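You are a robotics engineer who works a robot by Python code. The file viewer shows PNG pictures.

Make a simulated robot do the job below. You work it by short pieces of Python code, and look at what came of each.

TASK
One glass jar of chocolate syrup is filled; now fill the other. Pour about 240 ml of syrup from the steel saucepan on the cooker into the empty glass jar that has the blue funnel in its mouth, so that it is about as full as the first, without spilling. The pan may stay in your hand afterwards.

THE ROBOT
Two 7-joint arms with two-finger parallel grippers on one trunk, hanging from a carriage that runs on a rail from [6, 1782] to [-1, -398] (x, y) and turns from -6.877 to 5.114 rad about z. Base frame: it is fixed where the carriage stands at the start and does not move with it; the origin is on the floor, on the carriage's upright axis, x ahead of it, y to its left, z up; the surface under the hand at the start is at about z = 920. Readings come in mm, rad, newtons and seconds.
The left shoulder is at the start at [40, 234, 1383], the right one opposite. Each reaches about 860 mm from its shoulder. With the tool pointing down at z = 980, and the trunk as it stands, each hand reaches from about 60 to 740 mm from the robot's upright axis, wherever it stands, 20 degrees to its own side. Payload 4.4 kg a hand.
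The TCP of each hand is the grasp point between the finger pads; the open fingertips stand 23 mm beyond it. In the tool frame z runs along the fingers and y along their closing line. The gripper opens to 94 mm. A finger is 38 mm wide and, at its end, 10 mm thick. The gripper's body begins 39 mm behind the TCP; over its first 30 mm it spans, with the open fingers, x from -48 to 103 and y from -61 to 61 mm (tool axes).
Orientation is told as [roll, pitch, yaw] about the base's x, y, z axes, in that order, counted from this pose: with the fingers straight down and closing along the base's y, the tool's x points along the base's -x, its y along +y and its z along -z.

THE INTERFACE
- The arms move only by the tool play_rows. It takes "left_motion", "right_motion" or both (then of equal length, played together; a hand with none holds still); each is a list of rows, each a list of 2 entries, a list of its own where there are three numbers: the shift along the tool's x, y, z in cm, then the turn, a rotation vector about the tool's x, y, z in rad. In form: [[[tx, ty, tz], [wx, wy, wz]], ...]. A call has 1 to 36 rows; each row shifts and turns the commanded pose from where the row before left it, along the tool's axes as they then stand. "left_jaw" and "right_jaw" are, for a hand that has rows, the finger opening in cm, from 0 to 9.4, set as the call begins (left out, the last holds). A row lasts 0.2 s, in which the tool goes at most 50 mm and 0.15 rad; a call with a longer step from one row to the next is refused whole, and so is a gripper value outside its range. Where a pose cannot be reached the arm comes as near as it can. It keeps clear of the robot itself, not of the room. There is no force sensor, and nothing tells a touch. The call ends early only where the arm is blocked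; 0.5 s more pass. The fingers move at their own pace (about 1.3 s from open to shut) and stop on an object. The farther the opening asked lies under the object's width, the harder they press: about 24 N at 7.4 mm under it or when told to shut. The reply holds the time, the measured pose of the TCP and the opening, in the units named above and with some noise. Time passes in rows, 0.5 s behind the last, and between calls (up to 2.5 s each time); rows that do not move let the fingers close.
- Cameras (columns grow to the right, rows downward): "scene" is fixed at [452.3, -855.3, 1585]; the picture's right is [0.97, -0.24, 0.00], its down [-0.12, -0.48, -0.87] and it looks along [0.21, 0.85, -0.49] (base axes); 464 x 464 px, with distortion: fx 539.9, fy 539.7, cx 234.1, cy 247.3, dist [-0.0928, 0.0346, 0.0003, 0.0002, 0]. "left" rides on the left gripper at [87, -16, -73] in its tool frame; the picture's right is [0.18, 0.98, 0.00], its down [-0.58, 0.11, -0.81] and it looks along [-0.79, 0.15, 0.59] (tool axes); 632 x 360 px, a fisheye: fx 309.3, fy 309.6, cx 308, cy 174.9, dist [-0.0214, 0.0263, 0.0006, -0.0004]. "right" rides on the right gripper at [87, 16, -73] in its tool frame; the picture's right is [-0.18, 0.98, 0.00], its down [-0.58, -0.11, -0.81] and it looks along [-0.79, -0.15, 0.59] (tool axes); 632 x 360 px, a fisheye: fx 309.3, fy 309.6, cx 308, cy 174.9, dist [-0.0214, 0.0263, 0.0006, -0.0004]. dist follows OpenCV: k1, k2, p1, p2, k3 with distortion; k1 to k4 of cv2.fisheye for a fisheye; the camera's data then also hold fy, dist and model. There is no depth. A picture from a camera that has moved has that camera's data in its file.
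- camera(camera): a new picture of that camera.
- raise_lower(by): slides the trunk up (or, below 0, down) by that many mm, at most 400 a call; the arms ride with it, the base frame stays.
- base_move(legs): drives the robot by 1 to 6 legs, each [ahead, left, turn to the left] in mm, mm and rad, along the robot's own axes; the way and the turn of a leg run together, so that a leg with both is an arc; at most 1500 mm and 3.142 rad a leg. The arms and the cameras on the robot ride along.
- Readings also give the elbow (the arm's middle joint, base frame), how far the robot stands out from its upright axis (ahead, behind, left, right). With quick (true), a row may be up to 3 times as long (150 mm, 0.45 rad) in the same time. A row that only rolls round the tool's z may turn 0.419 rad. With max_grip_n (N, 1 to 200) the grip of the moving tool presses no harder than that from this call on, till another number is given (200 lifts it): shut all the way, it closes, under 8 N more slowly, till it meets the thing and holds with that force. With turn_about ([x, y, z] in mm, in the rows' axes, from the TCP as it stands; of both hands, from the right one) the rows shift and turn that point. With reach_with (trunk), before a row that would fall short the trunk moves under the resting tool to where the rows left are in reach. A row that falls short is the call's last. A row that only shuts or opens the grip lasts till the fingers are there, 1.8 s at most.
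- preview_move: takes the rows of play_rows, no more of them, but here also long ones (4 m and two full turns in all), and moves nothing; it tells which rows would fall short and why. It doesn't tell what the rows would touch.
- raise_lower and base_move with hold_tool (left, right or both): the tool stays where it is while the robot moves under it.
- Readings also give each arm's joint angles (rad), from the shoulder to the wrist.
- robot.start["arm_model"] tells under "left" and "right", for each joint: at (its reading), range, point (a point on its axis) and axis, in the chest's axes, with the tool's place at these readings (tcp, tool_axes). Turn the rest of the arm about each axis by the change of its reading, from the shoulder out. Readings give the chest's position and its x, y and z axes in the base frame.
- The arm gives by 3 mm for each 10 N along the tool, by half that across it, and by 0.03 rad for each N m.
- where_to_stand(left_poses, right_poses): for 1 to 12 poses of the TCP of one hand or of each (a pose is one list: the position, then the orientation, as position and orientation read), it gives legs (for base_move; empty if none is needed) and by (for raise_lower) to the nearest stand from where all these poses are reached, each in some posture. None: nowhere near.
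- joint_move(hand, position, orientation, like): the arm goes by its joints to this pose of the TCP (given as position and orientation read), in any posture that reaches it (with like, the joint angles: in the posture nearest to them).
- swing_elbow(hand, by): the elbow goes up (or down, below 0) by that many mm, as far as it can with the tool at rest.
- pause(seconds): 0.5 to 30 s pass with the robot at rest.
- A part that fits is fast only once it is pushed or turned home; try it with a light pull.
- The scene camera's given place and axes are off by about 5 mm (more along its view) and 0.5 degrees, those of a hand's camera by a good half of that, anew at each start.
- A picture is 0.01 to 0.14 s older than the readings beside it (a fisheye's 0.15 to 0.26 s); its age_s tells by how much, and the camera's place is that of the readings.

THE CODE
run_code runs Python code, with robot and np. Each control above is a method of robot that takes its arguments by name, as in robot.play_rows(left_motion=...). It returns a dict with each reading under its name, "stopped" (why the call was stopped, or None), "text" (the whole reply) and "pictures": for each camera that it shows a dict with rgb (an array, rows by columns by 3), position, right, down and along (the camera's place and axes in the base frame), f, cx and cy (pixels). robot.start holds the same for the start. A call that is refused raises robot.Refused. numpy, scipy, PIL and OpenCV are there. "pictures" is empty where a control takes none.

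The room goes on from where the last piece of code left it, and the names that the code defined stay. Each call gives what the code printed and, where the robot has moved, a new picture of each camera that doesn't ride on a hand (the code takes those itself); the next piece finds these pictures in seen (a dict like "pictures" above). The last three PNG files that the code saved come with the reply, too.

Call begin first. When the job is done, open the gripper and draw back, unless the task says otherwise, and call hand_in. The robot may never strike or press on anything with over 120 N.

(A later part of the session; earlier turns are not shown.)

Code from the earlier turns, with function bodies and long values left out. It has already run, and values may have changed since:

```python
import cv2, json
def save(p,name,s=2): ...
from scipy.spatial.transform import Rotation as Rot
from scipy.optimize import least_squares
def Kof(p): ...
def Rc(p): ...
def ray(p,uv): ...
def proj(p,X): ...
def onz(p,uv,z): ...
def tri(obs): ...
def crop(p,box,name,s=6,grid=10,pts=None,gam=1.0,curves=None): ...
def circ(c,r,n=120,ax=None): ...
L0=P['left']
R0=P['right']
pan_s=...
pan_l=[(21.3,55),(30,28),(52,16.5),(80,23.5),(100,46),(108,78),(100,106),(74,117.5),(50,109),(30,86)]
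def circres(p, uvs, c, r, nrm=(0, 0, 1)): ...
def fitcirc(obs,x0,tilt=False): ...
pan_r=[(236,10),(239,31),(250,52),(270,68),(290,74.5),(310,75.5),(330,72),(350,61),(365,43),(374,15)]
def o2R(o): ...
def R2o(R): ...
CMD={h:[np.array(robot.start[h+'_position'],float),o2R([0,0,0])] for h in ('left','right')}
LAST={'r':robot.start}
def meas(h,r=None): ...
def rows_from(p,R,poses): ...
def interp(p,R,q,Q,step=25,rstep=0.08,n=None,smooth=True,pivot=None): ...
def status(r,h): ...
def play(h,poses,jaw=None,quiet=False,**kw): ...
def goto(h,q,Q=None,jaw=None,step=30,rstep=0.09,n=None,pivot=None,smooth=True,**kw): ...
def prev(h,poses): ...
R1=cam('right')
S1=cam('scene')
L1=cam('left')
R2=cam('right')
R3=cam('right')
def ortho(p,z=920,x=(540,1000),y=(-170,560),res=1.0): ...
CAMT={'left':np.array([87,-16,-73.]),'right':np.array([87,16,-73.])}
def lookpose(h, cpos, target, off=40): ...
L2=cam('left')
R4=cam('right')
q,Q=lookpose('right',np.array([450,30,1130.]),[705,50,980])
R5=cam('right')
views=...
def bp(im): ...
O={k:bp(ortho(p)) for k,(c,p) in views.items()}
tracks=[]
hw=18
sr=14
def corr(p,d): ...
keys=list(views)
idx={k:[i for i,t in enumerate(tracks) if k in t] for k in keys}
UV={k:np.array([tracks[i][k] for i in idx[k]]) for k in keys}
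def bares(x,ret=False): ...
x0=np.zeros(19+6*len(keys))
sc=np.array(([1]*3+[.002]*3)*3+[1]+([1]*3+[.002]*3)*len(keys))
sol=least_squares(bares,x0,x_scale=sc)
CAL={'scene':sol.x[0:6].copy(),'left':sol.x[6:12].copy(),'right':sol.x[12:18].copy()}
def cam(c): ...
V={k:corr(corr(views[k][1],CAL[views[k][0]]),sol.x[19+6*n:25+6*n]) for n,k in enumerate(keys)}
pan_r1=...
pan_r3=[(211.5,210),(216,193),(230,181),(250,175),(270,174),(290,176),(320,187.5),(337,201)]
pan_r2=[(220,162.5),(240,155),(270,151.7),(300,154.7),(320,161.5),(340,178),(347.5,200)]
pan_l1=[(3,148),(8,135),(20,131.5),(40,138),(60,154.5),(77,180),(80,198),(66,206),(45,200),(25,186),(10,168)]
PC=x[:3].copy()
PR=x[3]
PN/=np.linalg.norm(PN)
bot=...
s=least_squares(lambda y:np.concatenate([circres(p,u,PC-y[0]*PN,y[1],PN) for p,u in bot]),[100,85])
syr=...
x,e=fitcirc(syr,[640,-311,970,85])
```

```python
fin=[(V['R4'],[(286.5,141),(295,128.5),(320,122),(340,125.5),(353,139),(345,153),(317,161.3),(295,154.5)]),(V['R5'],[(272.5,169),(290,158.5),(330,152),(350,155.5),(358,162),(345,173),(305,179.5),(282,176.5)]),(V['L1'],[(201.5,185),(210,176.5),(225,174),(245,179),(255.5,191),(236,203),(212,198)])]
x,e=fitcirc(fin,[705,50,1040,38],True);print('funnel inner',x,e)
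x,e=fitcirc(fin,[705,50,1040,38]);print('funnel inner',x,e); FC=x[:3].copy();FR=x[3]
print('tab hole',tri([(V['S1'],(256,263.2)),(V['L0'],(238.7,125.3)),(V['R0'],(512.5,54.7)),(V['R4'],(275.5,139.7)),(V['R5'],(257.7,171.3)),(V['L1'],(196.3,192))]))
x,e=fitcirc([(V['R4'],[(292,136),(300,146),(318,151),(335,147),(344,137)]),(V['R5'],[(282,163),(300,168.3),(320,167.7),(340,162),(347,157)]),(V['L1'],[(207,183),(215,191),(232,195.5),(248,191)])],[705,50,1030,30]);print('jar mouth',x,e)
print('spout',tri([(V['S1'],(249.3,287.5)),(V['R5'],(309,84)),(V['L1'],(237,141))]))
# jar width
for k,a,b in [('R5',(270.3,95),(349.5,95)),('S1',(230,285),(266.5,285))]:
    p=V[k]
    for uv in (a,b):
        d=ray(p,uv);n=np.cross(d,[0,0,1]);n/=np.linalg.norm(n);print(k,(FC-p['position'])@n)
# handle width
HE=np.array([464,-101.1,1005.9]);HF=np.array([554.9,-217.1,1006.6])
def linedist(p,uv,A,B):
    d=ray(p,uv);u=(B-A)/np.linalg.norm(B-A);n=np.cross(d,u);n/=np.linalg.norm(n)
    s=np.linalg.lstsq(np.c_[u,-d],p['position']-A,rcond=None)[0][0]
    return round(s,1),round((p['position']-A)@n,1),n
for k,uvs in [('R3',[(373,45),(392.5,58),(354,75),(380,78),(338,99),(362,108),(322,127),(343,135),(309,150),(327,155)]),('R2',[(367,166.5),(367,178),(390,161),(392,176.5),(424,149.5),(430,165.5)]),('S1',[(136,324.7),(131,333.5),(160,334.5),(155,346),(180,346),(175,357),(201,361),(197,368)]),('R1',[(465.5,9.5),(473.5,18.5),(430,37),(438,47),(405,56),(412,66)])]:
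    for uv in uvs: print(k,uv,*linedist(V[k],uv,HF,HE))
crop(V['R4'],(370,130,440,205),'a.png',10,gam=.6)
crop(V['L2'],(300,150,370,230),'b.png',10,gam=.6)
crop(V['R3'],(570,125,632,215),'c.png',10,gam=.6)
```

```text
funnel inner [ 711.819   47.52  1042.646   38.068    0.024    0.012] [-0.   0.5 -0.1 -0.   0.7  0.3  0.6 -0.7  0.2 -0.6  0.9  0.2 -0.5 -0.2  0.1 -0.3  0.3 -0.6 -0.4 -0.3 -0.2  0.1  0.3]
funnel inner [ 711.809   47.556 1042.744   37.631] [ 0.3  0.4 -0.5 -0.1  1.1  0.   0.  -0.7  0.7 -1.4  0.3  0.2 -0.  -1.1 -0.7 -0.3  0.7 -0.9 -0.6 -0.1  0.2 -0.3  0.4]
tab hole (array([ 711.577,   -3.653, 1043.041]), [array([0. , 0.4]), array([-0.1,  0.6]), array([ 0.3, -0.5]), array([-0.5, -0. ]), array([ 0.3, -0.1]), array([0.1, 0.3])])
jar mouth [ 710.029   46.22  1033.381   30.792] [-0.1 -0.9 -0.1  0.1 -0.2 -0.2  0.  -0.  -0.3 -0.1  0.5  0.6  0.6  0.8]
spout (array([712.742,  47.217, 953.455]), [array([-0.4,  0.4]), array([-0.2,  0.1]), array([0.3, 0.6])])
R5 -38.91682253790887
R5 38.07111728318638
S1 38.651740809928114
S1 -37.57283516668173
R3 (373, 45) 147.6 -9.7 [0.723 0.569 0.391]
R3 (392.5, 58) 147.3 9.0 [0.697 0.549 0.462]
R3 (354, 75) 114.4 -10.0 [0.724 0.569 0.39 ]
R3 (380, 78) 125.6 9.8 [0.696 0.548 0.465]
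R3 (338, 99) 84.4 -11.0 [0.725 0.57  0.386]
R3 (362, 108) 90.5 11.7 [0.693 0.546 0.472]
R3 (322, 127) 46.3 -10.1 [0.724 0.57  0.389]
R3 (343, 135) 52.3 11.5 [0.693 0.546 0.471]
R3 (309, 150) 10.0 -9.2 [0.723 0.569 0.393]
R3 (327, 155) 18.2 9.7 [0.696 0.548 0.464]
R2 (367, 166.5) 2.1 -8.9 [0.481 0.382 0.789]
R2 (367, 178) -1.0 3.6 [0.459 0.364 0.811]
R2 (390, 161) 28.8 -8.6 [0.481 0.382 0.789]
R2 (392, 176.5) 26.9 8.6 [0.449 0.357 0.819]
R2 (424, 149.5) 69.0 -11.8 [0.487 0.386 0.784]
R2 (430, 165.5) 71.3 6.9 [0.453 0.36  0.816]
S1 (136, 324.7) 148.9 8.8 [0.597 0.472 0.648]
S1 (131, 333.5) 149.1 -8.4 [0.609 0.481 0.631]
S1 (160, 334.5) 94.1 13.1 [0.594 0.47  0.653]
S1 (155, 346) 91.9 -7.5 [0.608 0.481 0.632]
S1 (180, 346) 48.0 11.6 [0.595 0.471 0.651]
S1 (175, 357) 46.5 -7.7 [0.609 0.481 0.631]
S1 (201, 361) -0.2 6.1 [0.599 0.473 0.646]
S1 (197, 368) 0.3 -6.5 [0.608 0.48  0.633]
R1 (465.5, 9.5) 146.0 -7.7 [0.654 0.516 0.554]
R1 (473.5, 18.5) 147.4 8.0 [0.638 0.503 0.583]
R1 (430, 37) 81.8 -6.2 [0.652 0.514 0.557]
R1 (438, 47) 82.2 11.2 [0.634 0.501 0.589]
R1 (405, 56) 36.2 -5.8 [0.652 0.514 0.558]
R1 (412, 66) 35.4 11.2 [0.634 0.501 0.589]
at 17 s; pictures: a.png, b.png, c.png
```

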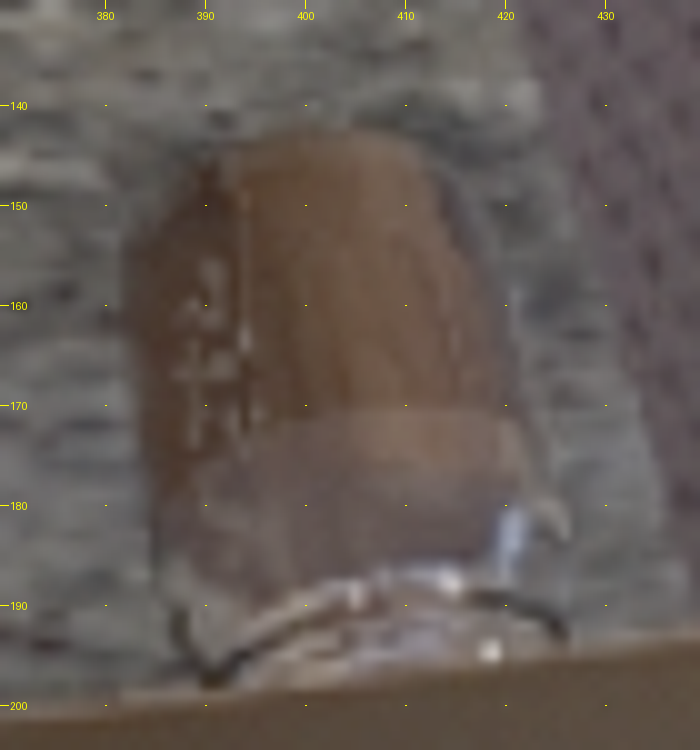

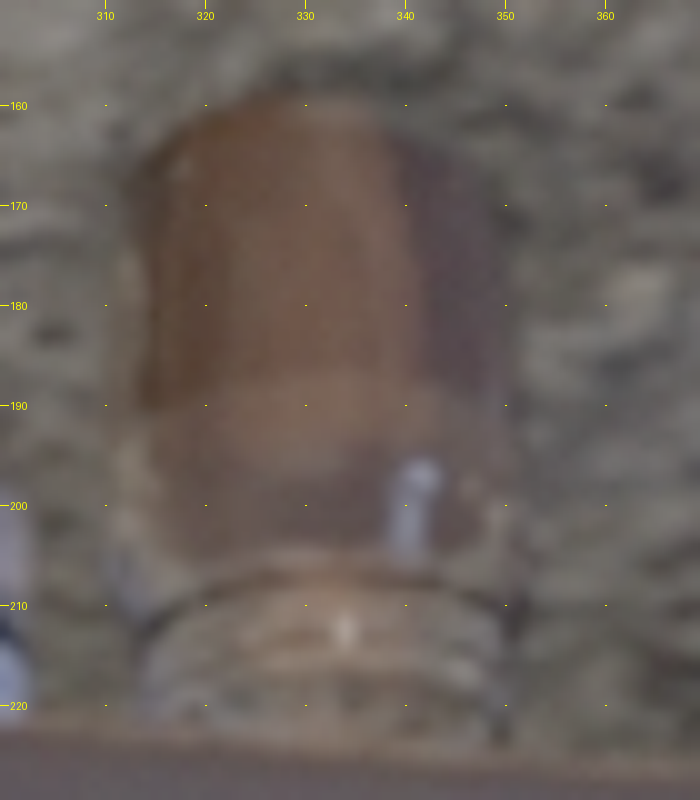

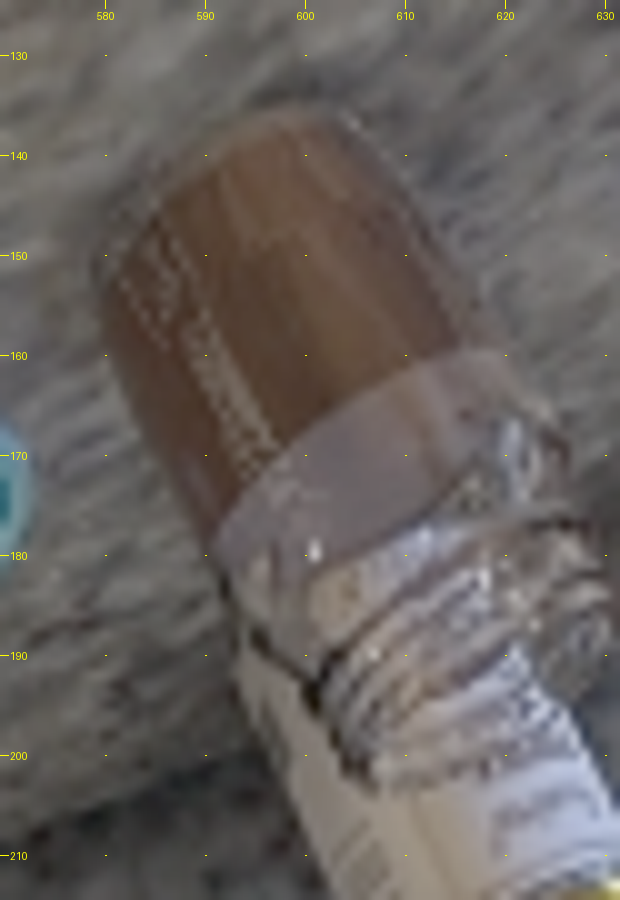

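```python
j1=[(V['R3'],[(591,179),(598,169.5),(607,162.5),(616,159.5),(610,175),(602,181)]),(V['R4'],[(388,177),(396,172),(408,170.3),(419,171.5)]),(V['L2'],[(315,190.5),(330,186.5),(342,188)]),(V['S1'],[(279.5,225),(286,230.5),(295,232.3),(305,230.5),(293,219.3),(308,225.5)]),(V['R0'],[(556,104),(561,97),(569,93),(578,96)])]
x,e=fitcirc(j1,[875,245,985,35]);print('jar1 level',x,e); J1=x.copy()
p=V['S1']; tp=np.array([371.3,-301.6,1298.4]);Rt=o2R([0,0,0])
cur=[]
for y in (-30,):
    for xx in (-48,-19,19,48): cur.append(proj(p,[tp+Rt@[xx,y,z] for z in (-150,23)]))
    for z in (23,0,-39,-69,-100): cur.append(proj(p,[tp+Rt@[xx,y,z] for xx in (-60,30)]))
crop(p,(0,110,110,300),'a.png',6,gam=.5,curves=cur)
# move right hand back up, and view the left gripper from its side
goto('right',[450,0,1200],[0,0,0.5])
goto('left',[520,290,1130],[0,0,0],jaw=2.2)
q,Q=lookpose('right',np.array([500,30,1210.]),[520,290,1190]); print(q,R2o(Q))
prev('right',[(q,Q)])
```

```text
jar1 level [883.782 244.152 977.969  35.478] [ 0.3 -0.3  0.1 -0.  -0.5  0.7  0.5  0.6 -0.3  0.4  1.   0.7  0.6  0.1 -1.  -0.7 -0.5  0.4 -0.2 -0.  -0.4 -1.6 -1.3]
right t 18.7 pos [ 448.9    1.1 1200.1] ori [0.0, -0.001, 0.501] w 94.0 err [-1.1  1.1  0.1] [ 0.    -0.001  0.001] stopped None
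left t 21.0 pos [ 517.2  290.5 1130.5] ori [-0.003, -0.001, 0.005] w 21.7 err [-2.8  0.5  0.5] [-0.003 -0.001  0.005] stopped None
[ 510.854  143.634 1221.112] [ 0.    -0.796  1.616]
right hand would fall short: row 1 (row 1: joint 7 at its end (1 is at the shoulder); short by 42.0 mm and 0.349 rad; another posture of the arm reaches the last pose; with reach_with the robot looks for a place from which the rows are in reach)
at 21 s; pictures: scene, a.png
```

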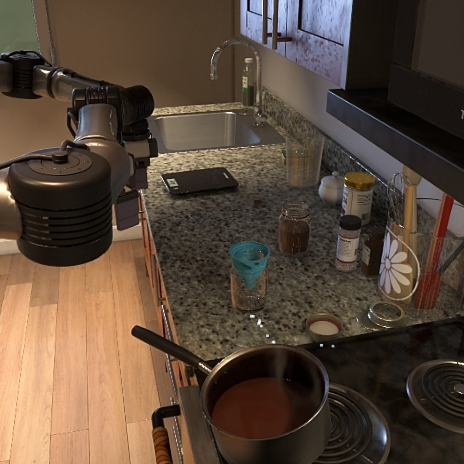

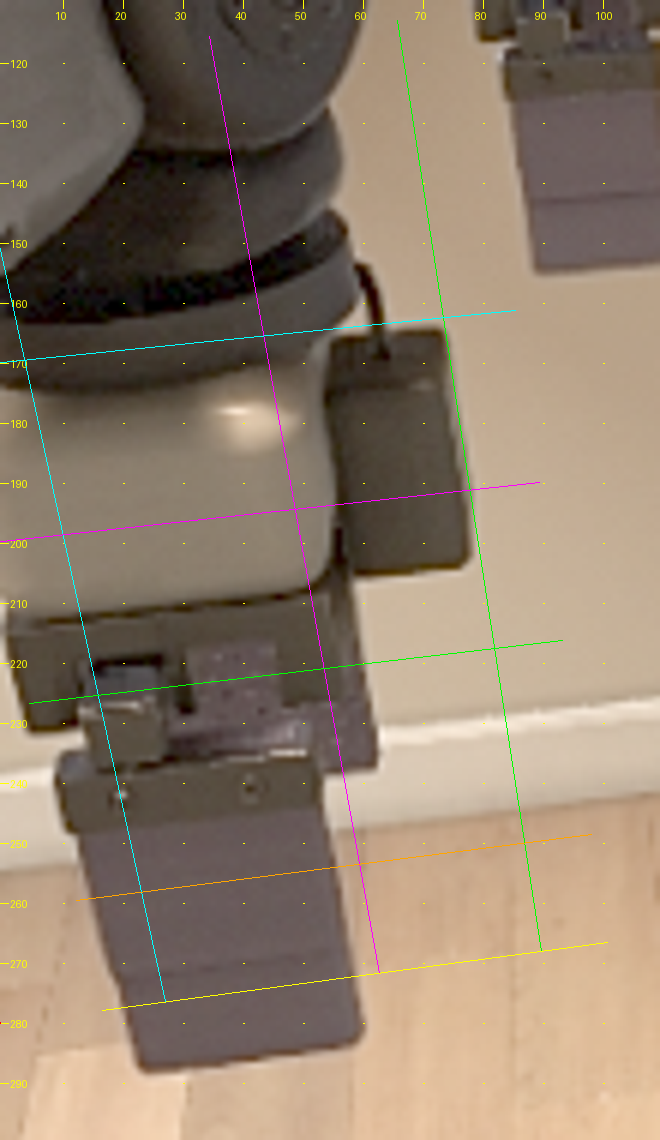

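```python
goto('left',[580,230,1130],[0,0,-0.62])
q,Q=lookpose('right',np.array([400,-20,1190.]),[580,230,1185]); print(q,R2o(Q))
r=prev('right',[(q,Q)])
if 'short' not in r['text']:
    goto('right',q,Q); p=cam('right'); G1=p
    tp,Rt=meas('left')
    cur=[]
    for y in (0,):
        for xx in (-48,-19,19,48): cur.append(proj(p,[tp+Rt@[xx,y,z] for z in np.linspace(-150,23,10)]))
        for z in (23,0,-39,-69,-100): cur.append(proj(p,[tp+Rt@[xx,y,z] for xx in np.linspace(-60,110,10)]))
    crop(p,(190,40,440,230),'a.png',5,gam=.5,curves=cur)
    crop(p,(190,40,440,230),'b.png',5,gam=.5)
```

```text
left t 23.5 pos [ 577.1  230.5 1130. ] ori [0.0, 0.004, -0.616] w 21.7 err [-2.9  0.5  0. ] [0.002 0.003 0.004] stopped None
[ 467.976   70.624 1207.905] [-0.    -0.856  1.069]
every row is in reach
right t 27.4 pos [ 467.8   69.9 1206.4] ori [0.002, -0.853, 1.062] w 94.0 err [-0.176 -0.724 -1.505] [-0.002  0.003 -0.005] stopped None
at 27 s; pictures: scene, a.png, b.png
```

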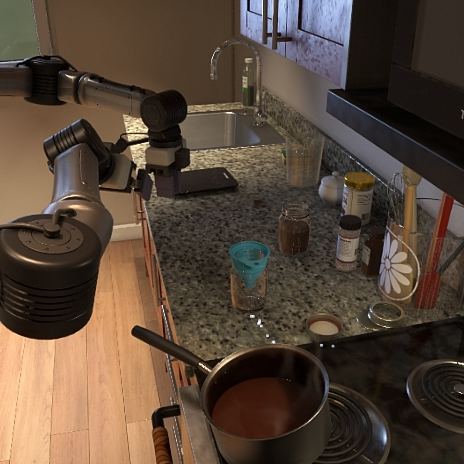

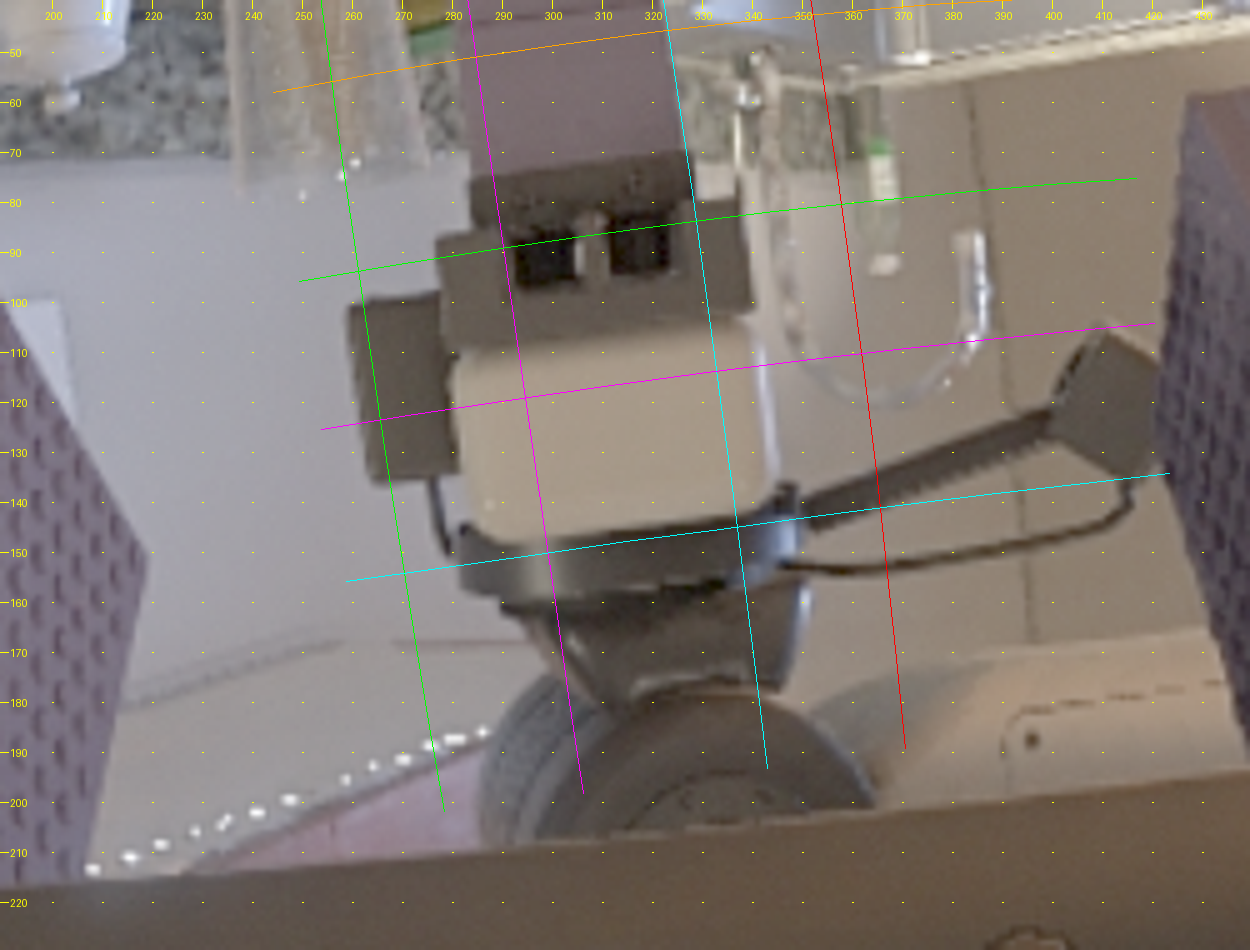

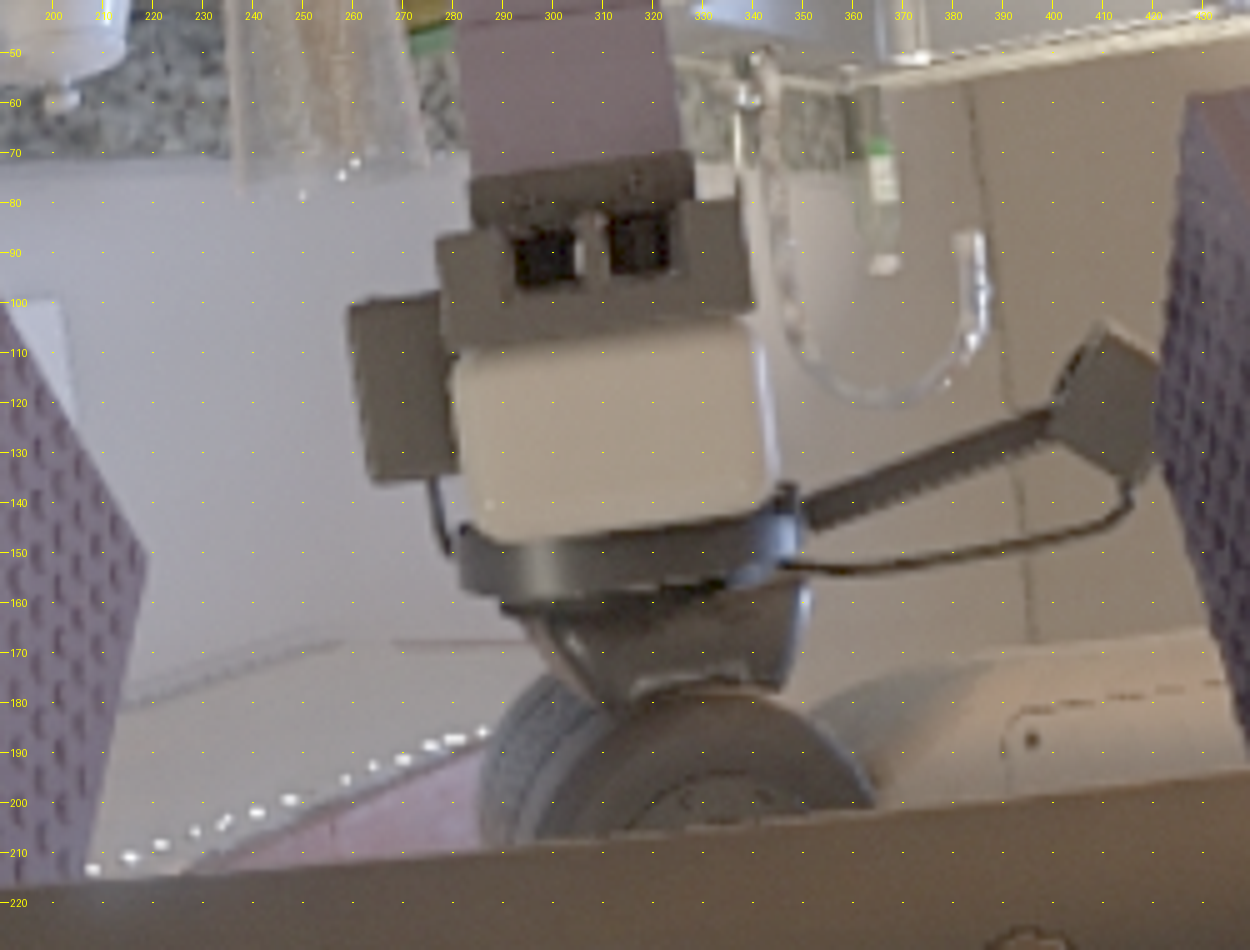

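```python
AM=robot.start['arm_model']
def fk(h,q,chest=(0,0,1383.8),full=False):
    m=AM[h];R=np.eye(3);t=np.zeros(3);pts=[]
    for i in range(7):
        a=np.array(m['axis'][i],float);a/=np.linalg.norm(a);pt=np.array(m['point'][i])
        pts.append(R@pt+t+chest)
        Ri=Rot.from_rotvec(a*(q[i]-m['at'][i])).as_matrix()
        t=t+R@(pt-Ri@pt);R=R@Ri
    p=R@np.array(m['tcp'])+t+chest;Q=R@np.array(m['tool_axes']).T
    return (p,Q,np.array(pts)) if full else (p,Q)
def ik(h,p,R,q0,chest=(0,0,1383.8),w=2.0,wm=0.0):
    rg=np.array(AM[h]['range']);mid=rg.mean(1);half=(rg[:,1]-rg[:,0])/2
    def f(q):
        a,A=fk(h,q,chest); return np.r_[a-p,300*Rot.from_matrix(A@R.T).as_rotvec(),w*(q-q0),wm*((q-mid)/half)**3]
    s=least_squares(f,np.clip(q0,rg[:,0]+1e-3,rg[:,1]-1e-3),bounds=(rg[:,0],rg[:,1]))
    return s.x,np.linalg.norm(s.fun[:6]),np.minimum(s.x-rg[:,0],rg[:,1]-s.x).min()
r=LAST['r'];print(fk('left',r['left_joint angles'],r['chest position'])[0],r['left_position'],r['left_joint angles'],r['chest position'])
HU=(HE-HF)/np.linalg.norm(HE-HF); print(HU)
FW=-HU.copy();FW[2]=0;FW/=np.linalg.norm(FW); SD=np.cross([0,0,1],FW)
yawG=np.arctan2(HU[1],HU[0]); RG=o2R([0,np.radians(40),yawG]); print(yawG,RG)
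PG=HF+HU*38+[0,0,2.5]-RG@[0,0,8]
print(PG)
rng=np.random.default_rng(0)
rg=np.array(AM['left']['range'])
sols=[]
for i in range(30):
    q,e,m=ik('left',PG,RG,rng.uniform(rg[:,0],rg[:,1]),w=0.01,wm=2)
    if e<1 and not any(np.abs(q-s).max()<0.2 for s in sols): sols.append(q);print(q,round(m,2),fk('left',q,full=True)[2][3])
```

```text
[ 578.181  229.838 1129.187] [576.9, 230.5, 1130.1] [1.342, 0.698, -1.491, 1.541, 1.398, -1.501, 0.225] [0.3, -0.2, 1387.4]
[-0.617  0.787 -0.005]
2.235469783810014 [[ 0.472 -0.787  0.396]
 [-0.603 -0.617 -0.506]
 [ 0.643  0.    -0.766]]
[ 528.29  -183.142 1015.048]
[ 1.107  0.002 -1.657  1.312 -2.427  0.783  0.677] 0.4 [ 373.756  204.034 1213.809]
[ 1.201 -0.012 -1.794  1.312  0.755 -0.71  -2.347] 0.39 [ 386.259  199.174 1242.109]
at 27 s; pictures: none, as the robot has not moved
```

```python
def panframe(C,N,fw):
    n=N/np.linalg.norm(N);u=fw-n*(fw@n);u/=np.linalg.norm(u);return np.c_[u,np.cross(n,u),n]
PF0=panframe(PC,PN,FW)   # columns: toward lip, side, up
def tool_for(lip,az,tilt,Tpc,Tpf,roll=0):
    F=Rot.from_euler('z',az).as_matrix()@Rot.from_euler('y',tilt).as_matrix()
    C=np.array(lip)-F[:,0]*PR
    R=F@Tpf.T; return C-R@Tpc,R
Tpc=RG.T@(PC-PG);Tpf=RG.T@PF0
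print(Tpc,Tpf)
az0=np.arctan2(FW[1],FW[0])
for az in (az0,-1.2,-1.57):
  dirv=np.array([np.cos(az),np.sin(az),0]);lip=FC-13*dirv+[0,0,40]
  keyp=[(PG,RG),tool_for(PC+PF0[:,0]*PR+[-20,0,140],az0,0,Tpc,Tpf),tool_for(lip+[0,0,90],az,0,Tpc,Tpf),tool_for(lip+[0,0,20],az,.55,Tpc,Tpf),tool_for(lip,az,.7,Tpc,Tpf),tool_for(lip,az,1.0,Tpc,Tpf)]
  for ch in [(0,0,1383.8),(0,-120,1383.8)]:
    for q0 in sols:
        q=q0.copy();print('az',round(az,2),ch)
        for a,b in zip([keyp[0]]+keyp[:-1],keyp):
            for P_,R_ in interp(*a,*b,n=5,smooth=False): q,e,m=ik('left',P_,R_,q,ch,w=1,wm=0.5)
            print('   ',np.round(b[0]),q,round(e,1),round(m,2))
```

```text
[134.01   -0.122  95.91 ] [[ 0.845  0.091  0.527]
 [ 0.019 -0.99   0.14 ]
 [ 0.534 -0.108 -0.838]]
az -0.91 (0, 0, 1383.8)
    [ 528. -183. 1015.] [ 1.107  0.002 -1.657  1.312 -2.427  0.783  0.677] 0.0 0.4
    [ 505. -185. 1190.] [ 1.382  0.035 -1.507  1.539 -1.995  1.09   0.698] 0.0 0.44
    [ 543.  259. 1183.] [ 1.294  1.043 -1.39   1.823 -1.505  1.008 -0.142] 0.0 0.69
    [ 570.  226. 1246.] [ 1.604  0.725 -1.557  1.561 -1.437  1.597  0.025] 0.0 0.41
    [ 585.  207. 1256.] [ 1.711  0.589 -1.71   1.416 -1.349  1.67   0.011] 0.0 0.34
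    [ 621.  160. 1305.] [ 1.826  0.235 -1.922  0.953 -1.197  1.932 -0.133] 0.0 0.08
az -0.91 (0, 0, 1383.8)
    [ 528. -183. 1015.] [ 1.201 -0.012 -1.794  1.312  0.755 -0.71  -2.347] 0.0 0.39
    [ 505. -185. 1190.] [ 1.475  0.036 -1.619  1.538  1.219 -0.992 -2.398] 0.0 0.44
    [ 543.  259. 1183.] [ 1.746  1.013 -1.991  1.94   1.571 -0.723 -3.002] 41.0 0.0
    [ 570.  226. 1246.] [ 1.438  0.714 -1.304  1.623  1.571 -1.736 -3.002] 22.2 0.0
    [ 585.  207. 1256.] [ 1.474  0.592 -1.321  1.484  1.571 -1.887 -3.002] 21.7 0.0
    [ 621.  160. 1305.] [ 1.713  0.344 -1.634  1.174  1.776 -2.007 -3.002] 41.9 0.0
az -0.91 (0, -120, 1383.8)
    [ 528. -183. 1015.] [ 1.083  0.316 -1.62   1.595 -2.435  0.778  0.62 ] 0.0 0.43
    [ 505. -185. 1190.] [ 1.361  0.35  -1.481  1.814 -1.966  1.093  0.647] 0.0 0.7
    [ 543.  259. 1183.] [ 1.238  1.199 -1.317  1.663 -1.309  1.08  -0.501] 0.0 0.85
    [ 570.  226. 1246.] [ 1.569  0.913 -1.503  1.497 -1.468  1.654 -0.223] 0.0 0.35
    [ 585.  207. 1256.] [ 1.694  0.787 -1.681  1.388 -1.418  1.722 -0.207] 0.0 0.28
    [ 621.  160. 1305.] [ 1.838  0.456 -1.93   1.03  -1.304  1.937 -0.281] 0.0 0.07
az -0.91 (0, -120, 1383.8)
    [ 528. -183. 1015.] [ 1.24   0.292 -1.836  1.594  0.706 -0.666 -2.324] 0.0 0.68
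    [ 505. -185. 1190.] [ 1.552  0.345 -1.712  1.813  1.265 -0.902 -2.412] 0.0 0.59
    [ 543.  259. 1183.] [ 2.149  1.061 -2.566  1.961  1.541 -0.47  -3.002] 95.6 0.0
    [ 570.  226. 1246.] [ 1.461  0.927 -1.342  1.707  1.571 -1.715 -3.002] 75.8 0.0
    [ 585.  207. 1256.] [ 1.481  0.816 -1.338  1.597  1.571 -1.877 -3.002] 70.4 0.0
    [ 621.  160. 1305.] [ 1.717  0.587 -1.635  1.348  1.724 -2.007 -3.002] 75.0 0.0
az -1.2 (0, 0, 1383.8)
    [ 528. -183. 1015.] [ 1.107  0.002 -1.657  1.312 -2.427  0.783  0.677] 0.0 0.4
    [ 505. -185. 1190.] [ 1.382  0.035 -1.507  1.539 -1.995  1.09   0.698] 0.0 0.44
    [ 612.  299. 1183.] [ 1.277  0.883 -1.281  1.378 -1.285  1.261 -0.746] 0.0 0.75
    [ 628.  259. 1246.] [ 1.604  0.635 -1.561  1.254 -1.454  1.651 -0.484] 0.0 0.36
    [ 636.  237. 1256.] [ 1.704  0.511 -1.732  1.155 -1.405  1.701 -0.468] 0.0 0.31
    [ 658.  181. 1305.] [ 1.804  0.175 -1.943  0.783 -1.352  1.919 -0.558] 0.0 0.09
az -1.2 (0, 0, 1383.8)
    [ 528. -183. 1015.] [ 1.201 -0.012 -1.794  1.312  0.755 -0.71  -2.347] 0.0 0.39
    [ 505. -185. 1190.] [ 1.475  0.036 -1.619  1.538  1.219 -0.992 -2.398] 0.0 0.44
    [ 612.  299. 1183.] [ 2.062  0.766 -2.566  1.868  1.499 -0.285 -3.002] 137.8 0.0
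    [ 628.  259. 1246.] [ 1.606  0.715 -1.562  1.668  1.571 -1.591 -3.002] 127.8 0.0
    [ 636.  237. 1256.] [ 1.583  0.614 -1.501  1.573  1.571 -1.778 -3.002] 122.4 0.0
    [ 658.  181. 1305.] [ 1.686  0.4   -1.581  1.358  1.654 -2.007 -3.002] 122.3 0.0
az -1.2 (0, -120, 1383.8)
    [ 528. -183. 1015.] [ 1.083  0.316 -1.62   1.595 -2.435  0.778  0.62 ] 0.0 0.43
    [ 505. -185. 1190.] [ 1.361  0.35  -1.481  1.814 -1.966  1.093  0.647] 0.0 0.7
    [ 612.  299. 1183.] [ 1.275  0.964 -1.248  1.143 -1.202  1.397 -1.038] 0.0 0.61
    [ 628.  259. 1246.] [ 1.595  0.78  -1.543  1.147 -1.487  1.686 -0.735] 0.0 0.32
    [ 636.  237. 1256.] [ 1.695  0.677 -1.718  1.096 -1.47   1.724 -0.692] 0.0 0.28
    [ 658.  181. 1305.] [ 1.814  0.392 -1.94   0.864 -1.453  1.897 -0.696] 0.0 0.11
az -1.2 (0, -120, 1383.8)
    [ 528. -183. 1015.] [ 1.24   0.292 -1.836  1.594  0.706 -0.666 -2.324] 0.0 0.68
    [ 505. -185. 1190.] [ 1.552  0.345 -1.712  1.813  1.265 -0.902 -2.412] 0.0 0.59
    [ 612.  299. 1183.] [ 2.047  0.955 -2.566  1.834  1.336 -0.331 -3.002] 185.8 0.0
    [ 628.  259. 1246.] [ 1.949  0.848 -2.111  1.769  1.571 -1.259 -3.002] 176.9 0.0
    [ 636.  237. 1256.] [ 1.753  0.801 -1.781  1.677  1.571 -1.611 -3.002] 169.0 0.0
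    [ 658.  181. 1305.] [ 1.701  0.607 -1.612  1.49   1.617 -2.007 -3.002] 157.9 0.0
az -1.57 (0, 0, 1383.8)
    [ 528. -183. 1015.] [ 1.107  0.002 -1.657  1.312 -2.427  0.783  0.677] 0.0 0.4
    [ 505. -185. 1190.] [ 1.382  0.035 -1.507  1.539 -1.995  1.09   0.698] 0.0 0.44
    [ 710.  318. 1183.] [ 1.45   0.322 -1.259  0.181 -1.318  1.692 -1.642] 7.3 0.15
    [ 710.  275. 1246.] [ 1.602  0.331 -1.561  0.577 -1.528  1.707 -1.23 ] 0.0 0.3
    [ 710.  251. 1256.] [ 1.651  0.266 -1.696  0.59  -1.533  1.722 -1.159] 0.0 0.28
    [ 710.  192. 1305.] [ 1.719  0.009 -1.863  0.376 -1.624  1.849 -1.164] 0.0 0.16
az -1.57 (0, 0, 1383.8)
    [ 528. -183. 1015.] [ 1.201 -0.012 -1.794  1.312  0.755 -0.71  -2.347] 0.0 0.39
    [ 505. -185. 1190.] [ 1.475  0.036 -1.619  1.538  1.219 -0.992 -2.398] 0.0 0.44
    [ 710.  318. 1183.] [ 1.935  0.662 -2.566  1.661  1.175 -0.085 -3.002] 239.7 0.0
    [ 710.  275. 1246.] [ 2.113  0.448 -2.566  1.739  1.426 -0.692 -3.002] 232.1 0.0
    [ 710.  251. 1256.] [ 2.13   0.361 -2.566  1.723  1.493 -0.82  -3.002] 227.6 0.0
    [ 710.  192. 1305.] [ 1.852  0.386 -1.897  1.556  1.571 -1.729 -3.002] 225.3 0.0
az -1.57 (0, -120, 1383.8)
    [ 528. -183. 1015.] [ 1.083  0.316 -1.62   1.595 -2.435  0.778  0.62 ] 0.0 0.43
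    [ 505. -185. 1190.] [ 1.361  0.35  -1.481  1.814 -1.966  1.093  0.647] 0.0 0.7
    [ 710.  318. 1183.] [ 1.452  0.48  -1.277  0.179 -1.321  1.722 -1.779] 40.8 0.14
    [ 710.  275. 1246.] [ 1.594  0.317 -1.454  0.18  -1.688  1.719 -1.618] 3.6 0.14
    [ 710.  251. 1256.] [ 1.617  0.362 -1.568  0.42  -1.698  1.734 -1.426] 0.0 0.27
    [ 710.  192. 1305.] [ 1.721  0.265 -1.779  0.551 -1.745  1.823 -1.237] 0.0 0.18
az -1.57 (0, -120, 1383.8)
    [ 528. -183. 1015.] [ 1.24   0.292 -1.836  1.594  0.706 -0.666 -2.324] 0.0 0.68
    [ 505. -185. 1190.] [ 1.552  0.345 -1.712  1.813  1.265 -0.902 -2.412] 0.0 0.59
    [ 710.  318. 1183.] [ 1.554  0.447 -2.557  0.179 -0.097  1.649 -1.864] 40.8 0.01
    [ 710.  275. 1246.] [ 1.659  0.298 -2.262  0.18  -0.902  1.648 -1.638] 3.6 0.14
    [ 710.  251. 1256.] [ 1.713  0.339 -2.077  0.42  -1.226  1.627 -1.438] 0.0 0.38
    [ 710.  192. 1305.] [ 1.788  0.241 -2.062  0.551 -1.481  1.744 -1.234] 0.0 0.26
at 27 s; pictures: none, as the robot has not moved
```

```python
goto('right',[400,-250,1220],[0,-0.5,0.8])
q,Q=lookpose('right',np.array([310,-430,1110.]),[550,-225,1030]); print(q,R2o(Q))
r=prev('right',[(q,Q)])
if 'short' not in r['text']: goto('right',q,Q)
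goto('left',[430,150,1250],[0,0,-0.6],jaw=6)
qq,e,m=ik('left',np.array([430,100,1230.]),RG,sols[0],w=1,wm=.5);print(qq,e,m)
def jmove(h,p,R,like):
    r=robot.joint_move(hand=h,position=[float(v) for v in p],orientation=[float(v) for v in R2o(R)],like=[float(v) for v in like]);LAST['r']=r
    CMD[h]=[np.array(p,float),R.copy()]; status(r,h);print(r[h+'_joint angles']); return r
r=jmove('left',[430,100,1230.],RG,qq)
print(r['text'])
save(cam('right'),'a.png',2)
```

```text
right t 31.3 pos [ 399.6 -251.  1218.1] ori [0.0, -0.496, 0.797] w 94.0 err [-0.4 -1.  -1.9] [-0.003  0.003 -0.003] stopped None
[ 398.311 -357.3   1101.639] [ 0.    -0.624  0.829]
right hand would fall short: row 1 (row 1: joint 3, 7 at its end (1 is at the shoulder); short by 51.0 mm and 0.052 rad; another posture of the arm reaches the last pose; with reach_with the robot looks for a place from which the rows are in reach)
left t 33.8 pos [ 426.   150.8 1249.8] ori [0.002, -0.002, -0.602] w 59.8 err [-4.   0.8 -0.2] [ 0.001 -0.003 -0.002] stopped None
[ 1.408  0.876 -1.488  2.348 -2.083  1.033  0.665] 0.006219323722903789 0.16504272844187318
left t 39.2 pos [ 430.6  100.3 1229.5] ori [0.003, 0.696, 2.238] w 59.8 err [ 0.6  0.3 -0.5] [0.    0.003 0.001] stopped None
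[1.353, 0.874, -1.438, 2.347, -2.089, 1.058, 0.644]
clock: 39.2
left_position: [430.6, 100.3, 1229.5]
left_orientation: [0.003, 0.696, 2.238]
left_gripper_width: 59.8
left_joint angles: [1.353, 0.874, -1.438, 2.347, -2.089, 1.058, 0.644]
left_elbow: [298.7, 501.0, 1335.5]
right_position: [399.6, -250.7, 1217.8]
right_orientation: [0.0, -0.496, 0.799]
right_gripper_width: 94.0
right_joint angles: [1.414, 1.283, -1.492, 2.402, -1.824, 1.086, -2.779]
right_elbow: [178.5, -586.3, 1367.0]
trunk travel left (down, up): [-605.0, 165.0]
robot x, y, heading: [0.7, -1.5, -0.002]
stands out: [479.0, 94.0, 572.0, 652.0]
chest position: [0.7, -0.1, 1387.3]
chest axes: [[1.0, 0.0, 0.0], [0.0, 1.0, 0.0], [0.0, 0.0, 1.0]]
at 39 s; pictures: scene, a.png
```

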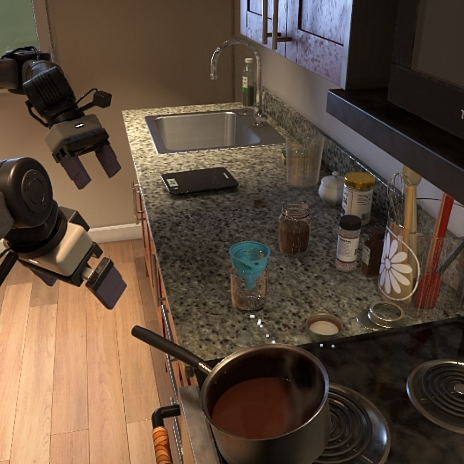

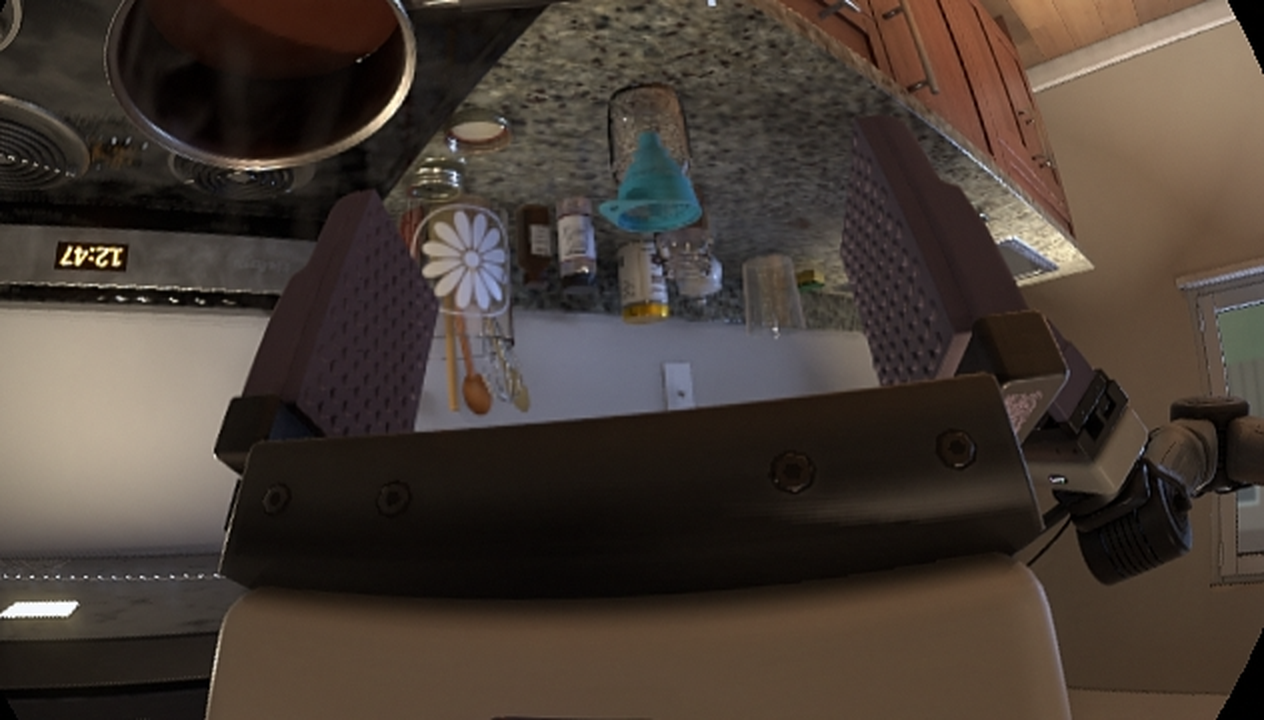

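```python
def allik(h,p,R,n=30,chest=(0,0,1383.8)):
    rg=np.array(AM[h]['range']);out=[]
    for i in range(n):
        q,e,m=ik(h,p,R,rng.uniform(rg[:,0],rg[:,1]),chest,w=0.01,wm=2)
        if e<1 and not any(np.abs(q-s).max()<0.2 for s in out): out.append(q);print('  ',q,round(m,2),fk(h,q,chest,full=True)[2][3])
    return out
for c,t in [([310,-430,1110.],[550,-225,1030]),([440,-160,1100.],[712,48,1010]),([420,-60,1100.],[712,48,1010])]:
    q,Q=lookpose('right',np.array(c),t);print(c,q,R2o(Q));allik('right',q,Q)
```

```text
[310, -430, 1110.0] [ 398.311 -357.3   1101.639] [ 0.    -0.624  0.829]
   [-0.149  0.862  0.144  2.176 -1.936  1.342  2.714] 0.29 [  34.889 -521.629 1141.558]
   [ 1.79  -0.184  2.3    2.177 -1.154 -1.488 -2.895] 0.11 [ 408.022 -188.713 1444.475]
   [ 0.326  1.473 -0.755  2.177  1.357 -0.662 -0.192] 0.34 [  80.107 -605.002 1336.328]
   [-0.766  2.064 -0.023  2.176 -2.352  0.07  -2.502] 0.34 [ 185.051 -564.52  1489.577]
   [ 1.907 -0.067  2.427  2.176  1.928  1.316  0.176] 0.14 [ 401.874 -229.682 1484.964]
   [-0.773  1.935  0.072  2.177  1.284 -0.201  0.085] 0.34 [ 157.001 -583.479 1459.047]
[440, -160, 1100.0] [ 532.055  -92.233 1090.643] [-0.    -0.616  0.775]
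   [ 0.417  0.18  -0.389  1.895 -2.616  1.591  2.943] 0.06 [ 216.438 -289.708 1056.663]
   [ 0.974  0.666 -1.263  1.895  0.87  -1.064  0.422] 0.62 [ 304.241 -442.19  1215.846]
   [ 1.396  0.676 -1.815  1.895 -2.228  0.77  -2.425] 0.58 [ 345.008 -445.102 1322.287]
[420, -60, 1100.0] [ 527.684  -22.431 1087.887] [-0.    -0.591  0.476]
   [ 1.09   0.469 -1.442  1.86   0.662 -1.233  0.955] 0.65 [ 350.461 -376.044 1226.448]
   [ 1.359  0.46  -1.777  1.86  -2.403  1.056 -1.958] 0.46 [ 379.974 -373.206 1304.052]
at 39 s; pictures: none, as the robot has not moved
```

```python
q,Q=lookpose('right',np.array([310,-430,1120.]),[550,-225,1030])
p1=q+[0,0,130]
qq,e,m=ik('right',p1,Q,np.array([0.9,1.3,-1.2,2.2,1.2,-0.9,0]),w=1,wm=.5);print(qq,e,m)
jmove('right',p1,Q,qq)
r=prev('right',[(q,Q)])
if 'short' not in r['text']: r=goto('right',q,Q); print(r['right_joint angles'],r['right_elbow'])
pre=PG+[0,0,110]
r=prev('left',[(np.array([480,-60,1170.]),RG),(pre,RG)])
if 'short' not in r['text']:
    goto('left',[480,-60,1170.],RG); r=goto('left',pre,RG); print(r['left_joint angles'],r['left_elbow'])
save(cam('right'),'a.png',2);save(cam('left'),'b.png',2)
```

```text
[ 1.029  1.583 -1.07   2.278  1.64  -0.946 -0.163] 0.003908053921449781 0.23521060234985214
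right t 44.4 pos [ 397.4 -357.1 1237.8] ori [-0.001, -0.592, 0.826] w 94.0 err [-0.711  0.419 -0.498] [-0.003  0.001 -0.004] stopped None
[1.26, 1.581, -1.314, 2.279, 1.628, -0.941, -0.159]
every row is in reach
right t 46.2 pos [ 395.9 -355.4 1107.5] ori [-0.001, -0.593, 0.827] w 94.0 err [-2.211  2.119 -0.798] [-0.002  0.001 -0.003] stopped None
[1.023, 1.499, -1.475, 2.19, 1.346, -0.641, -0.138] [91.6, -607.3, 1358.4]
every row is in reach
left t 48.6 pos [ 480.1  -61.2 1170.6] ori [0.005, 0.696, 2.238] w 59.8 err [ 0.1 -1.2  0.6] [-0.001  0.004 -0.001] stopped None
left t 50.6 pos [ 528.  -183.6 1126. ] ori [0.005, 0.696, 2.238] w 59.8 err [-0.29  -0.458  0.952] [-0.001  0.004 -0.001] stopped None
[1.229, 0.038, -1.534, 1.487, -2.316, 0.979, 0.663] [392.9, 216.4, 1263.8]
at 51 s; pictures: scene, a.png, b.png
```

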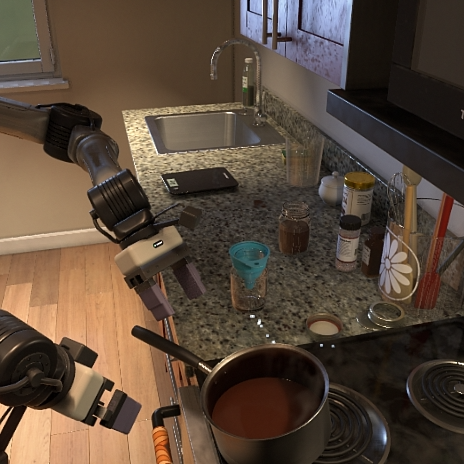

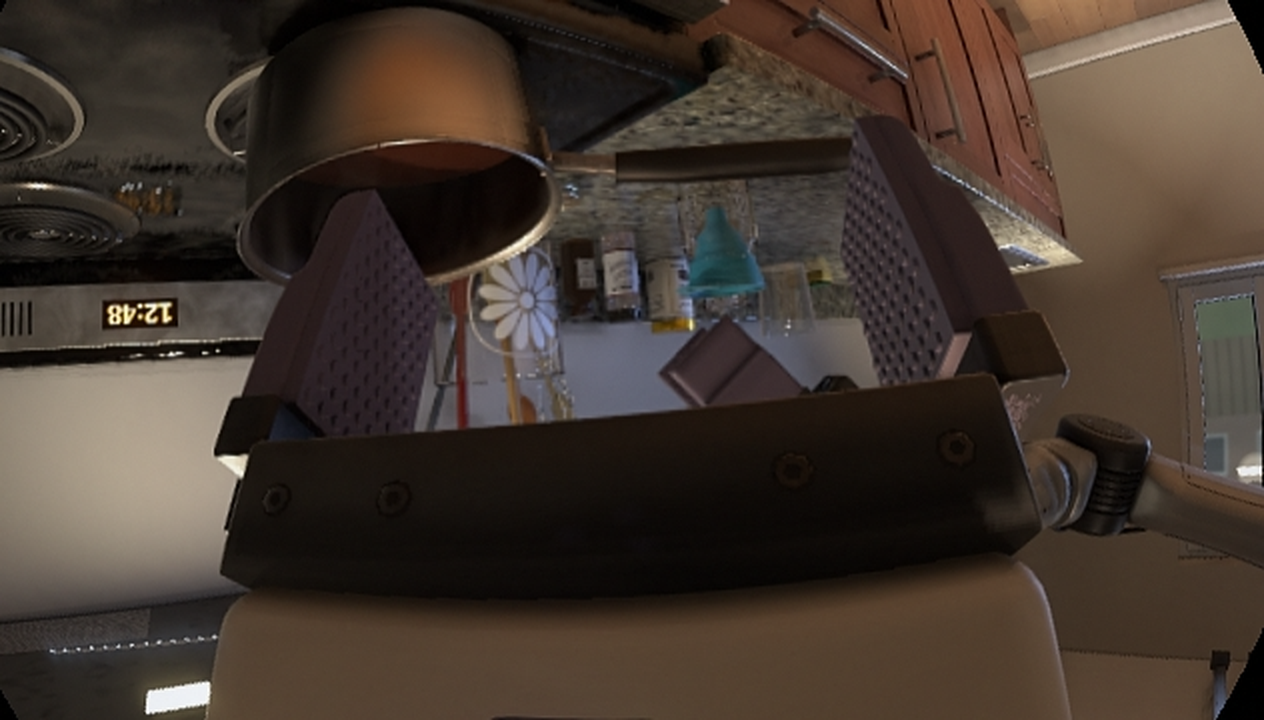

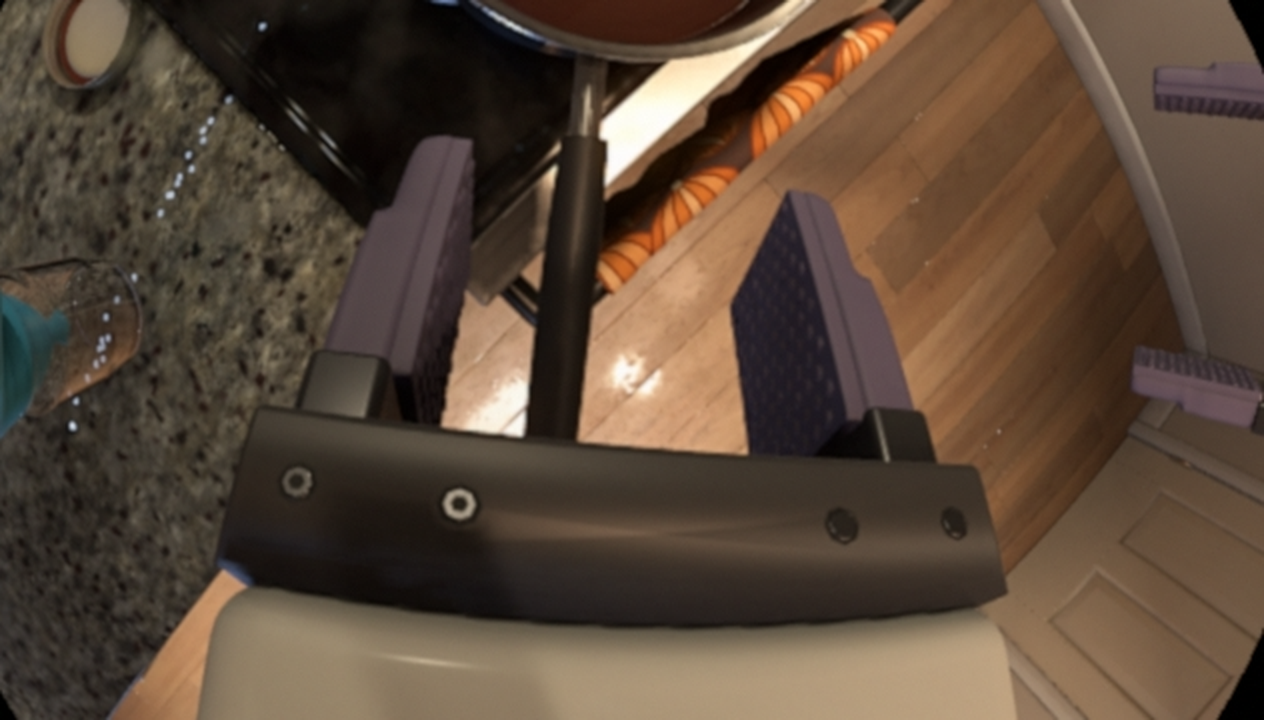

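```python
R6=cam('right');L6=cam('left')
crop(R6,(255,45,440,115),'a.png',8,gam=.55,curves=[proj(R6,np.linspace(HF,HE,10))])
crop(L6,(235,10,335,225),'b.png',5,gam=.55,curves=[proj(L6,np.linspace(HF,HE,10))])
```

```text
at 51 s; pictures: a.png, b.png
```

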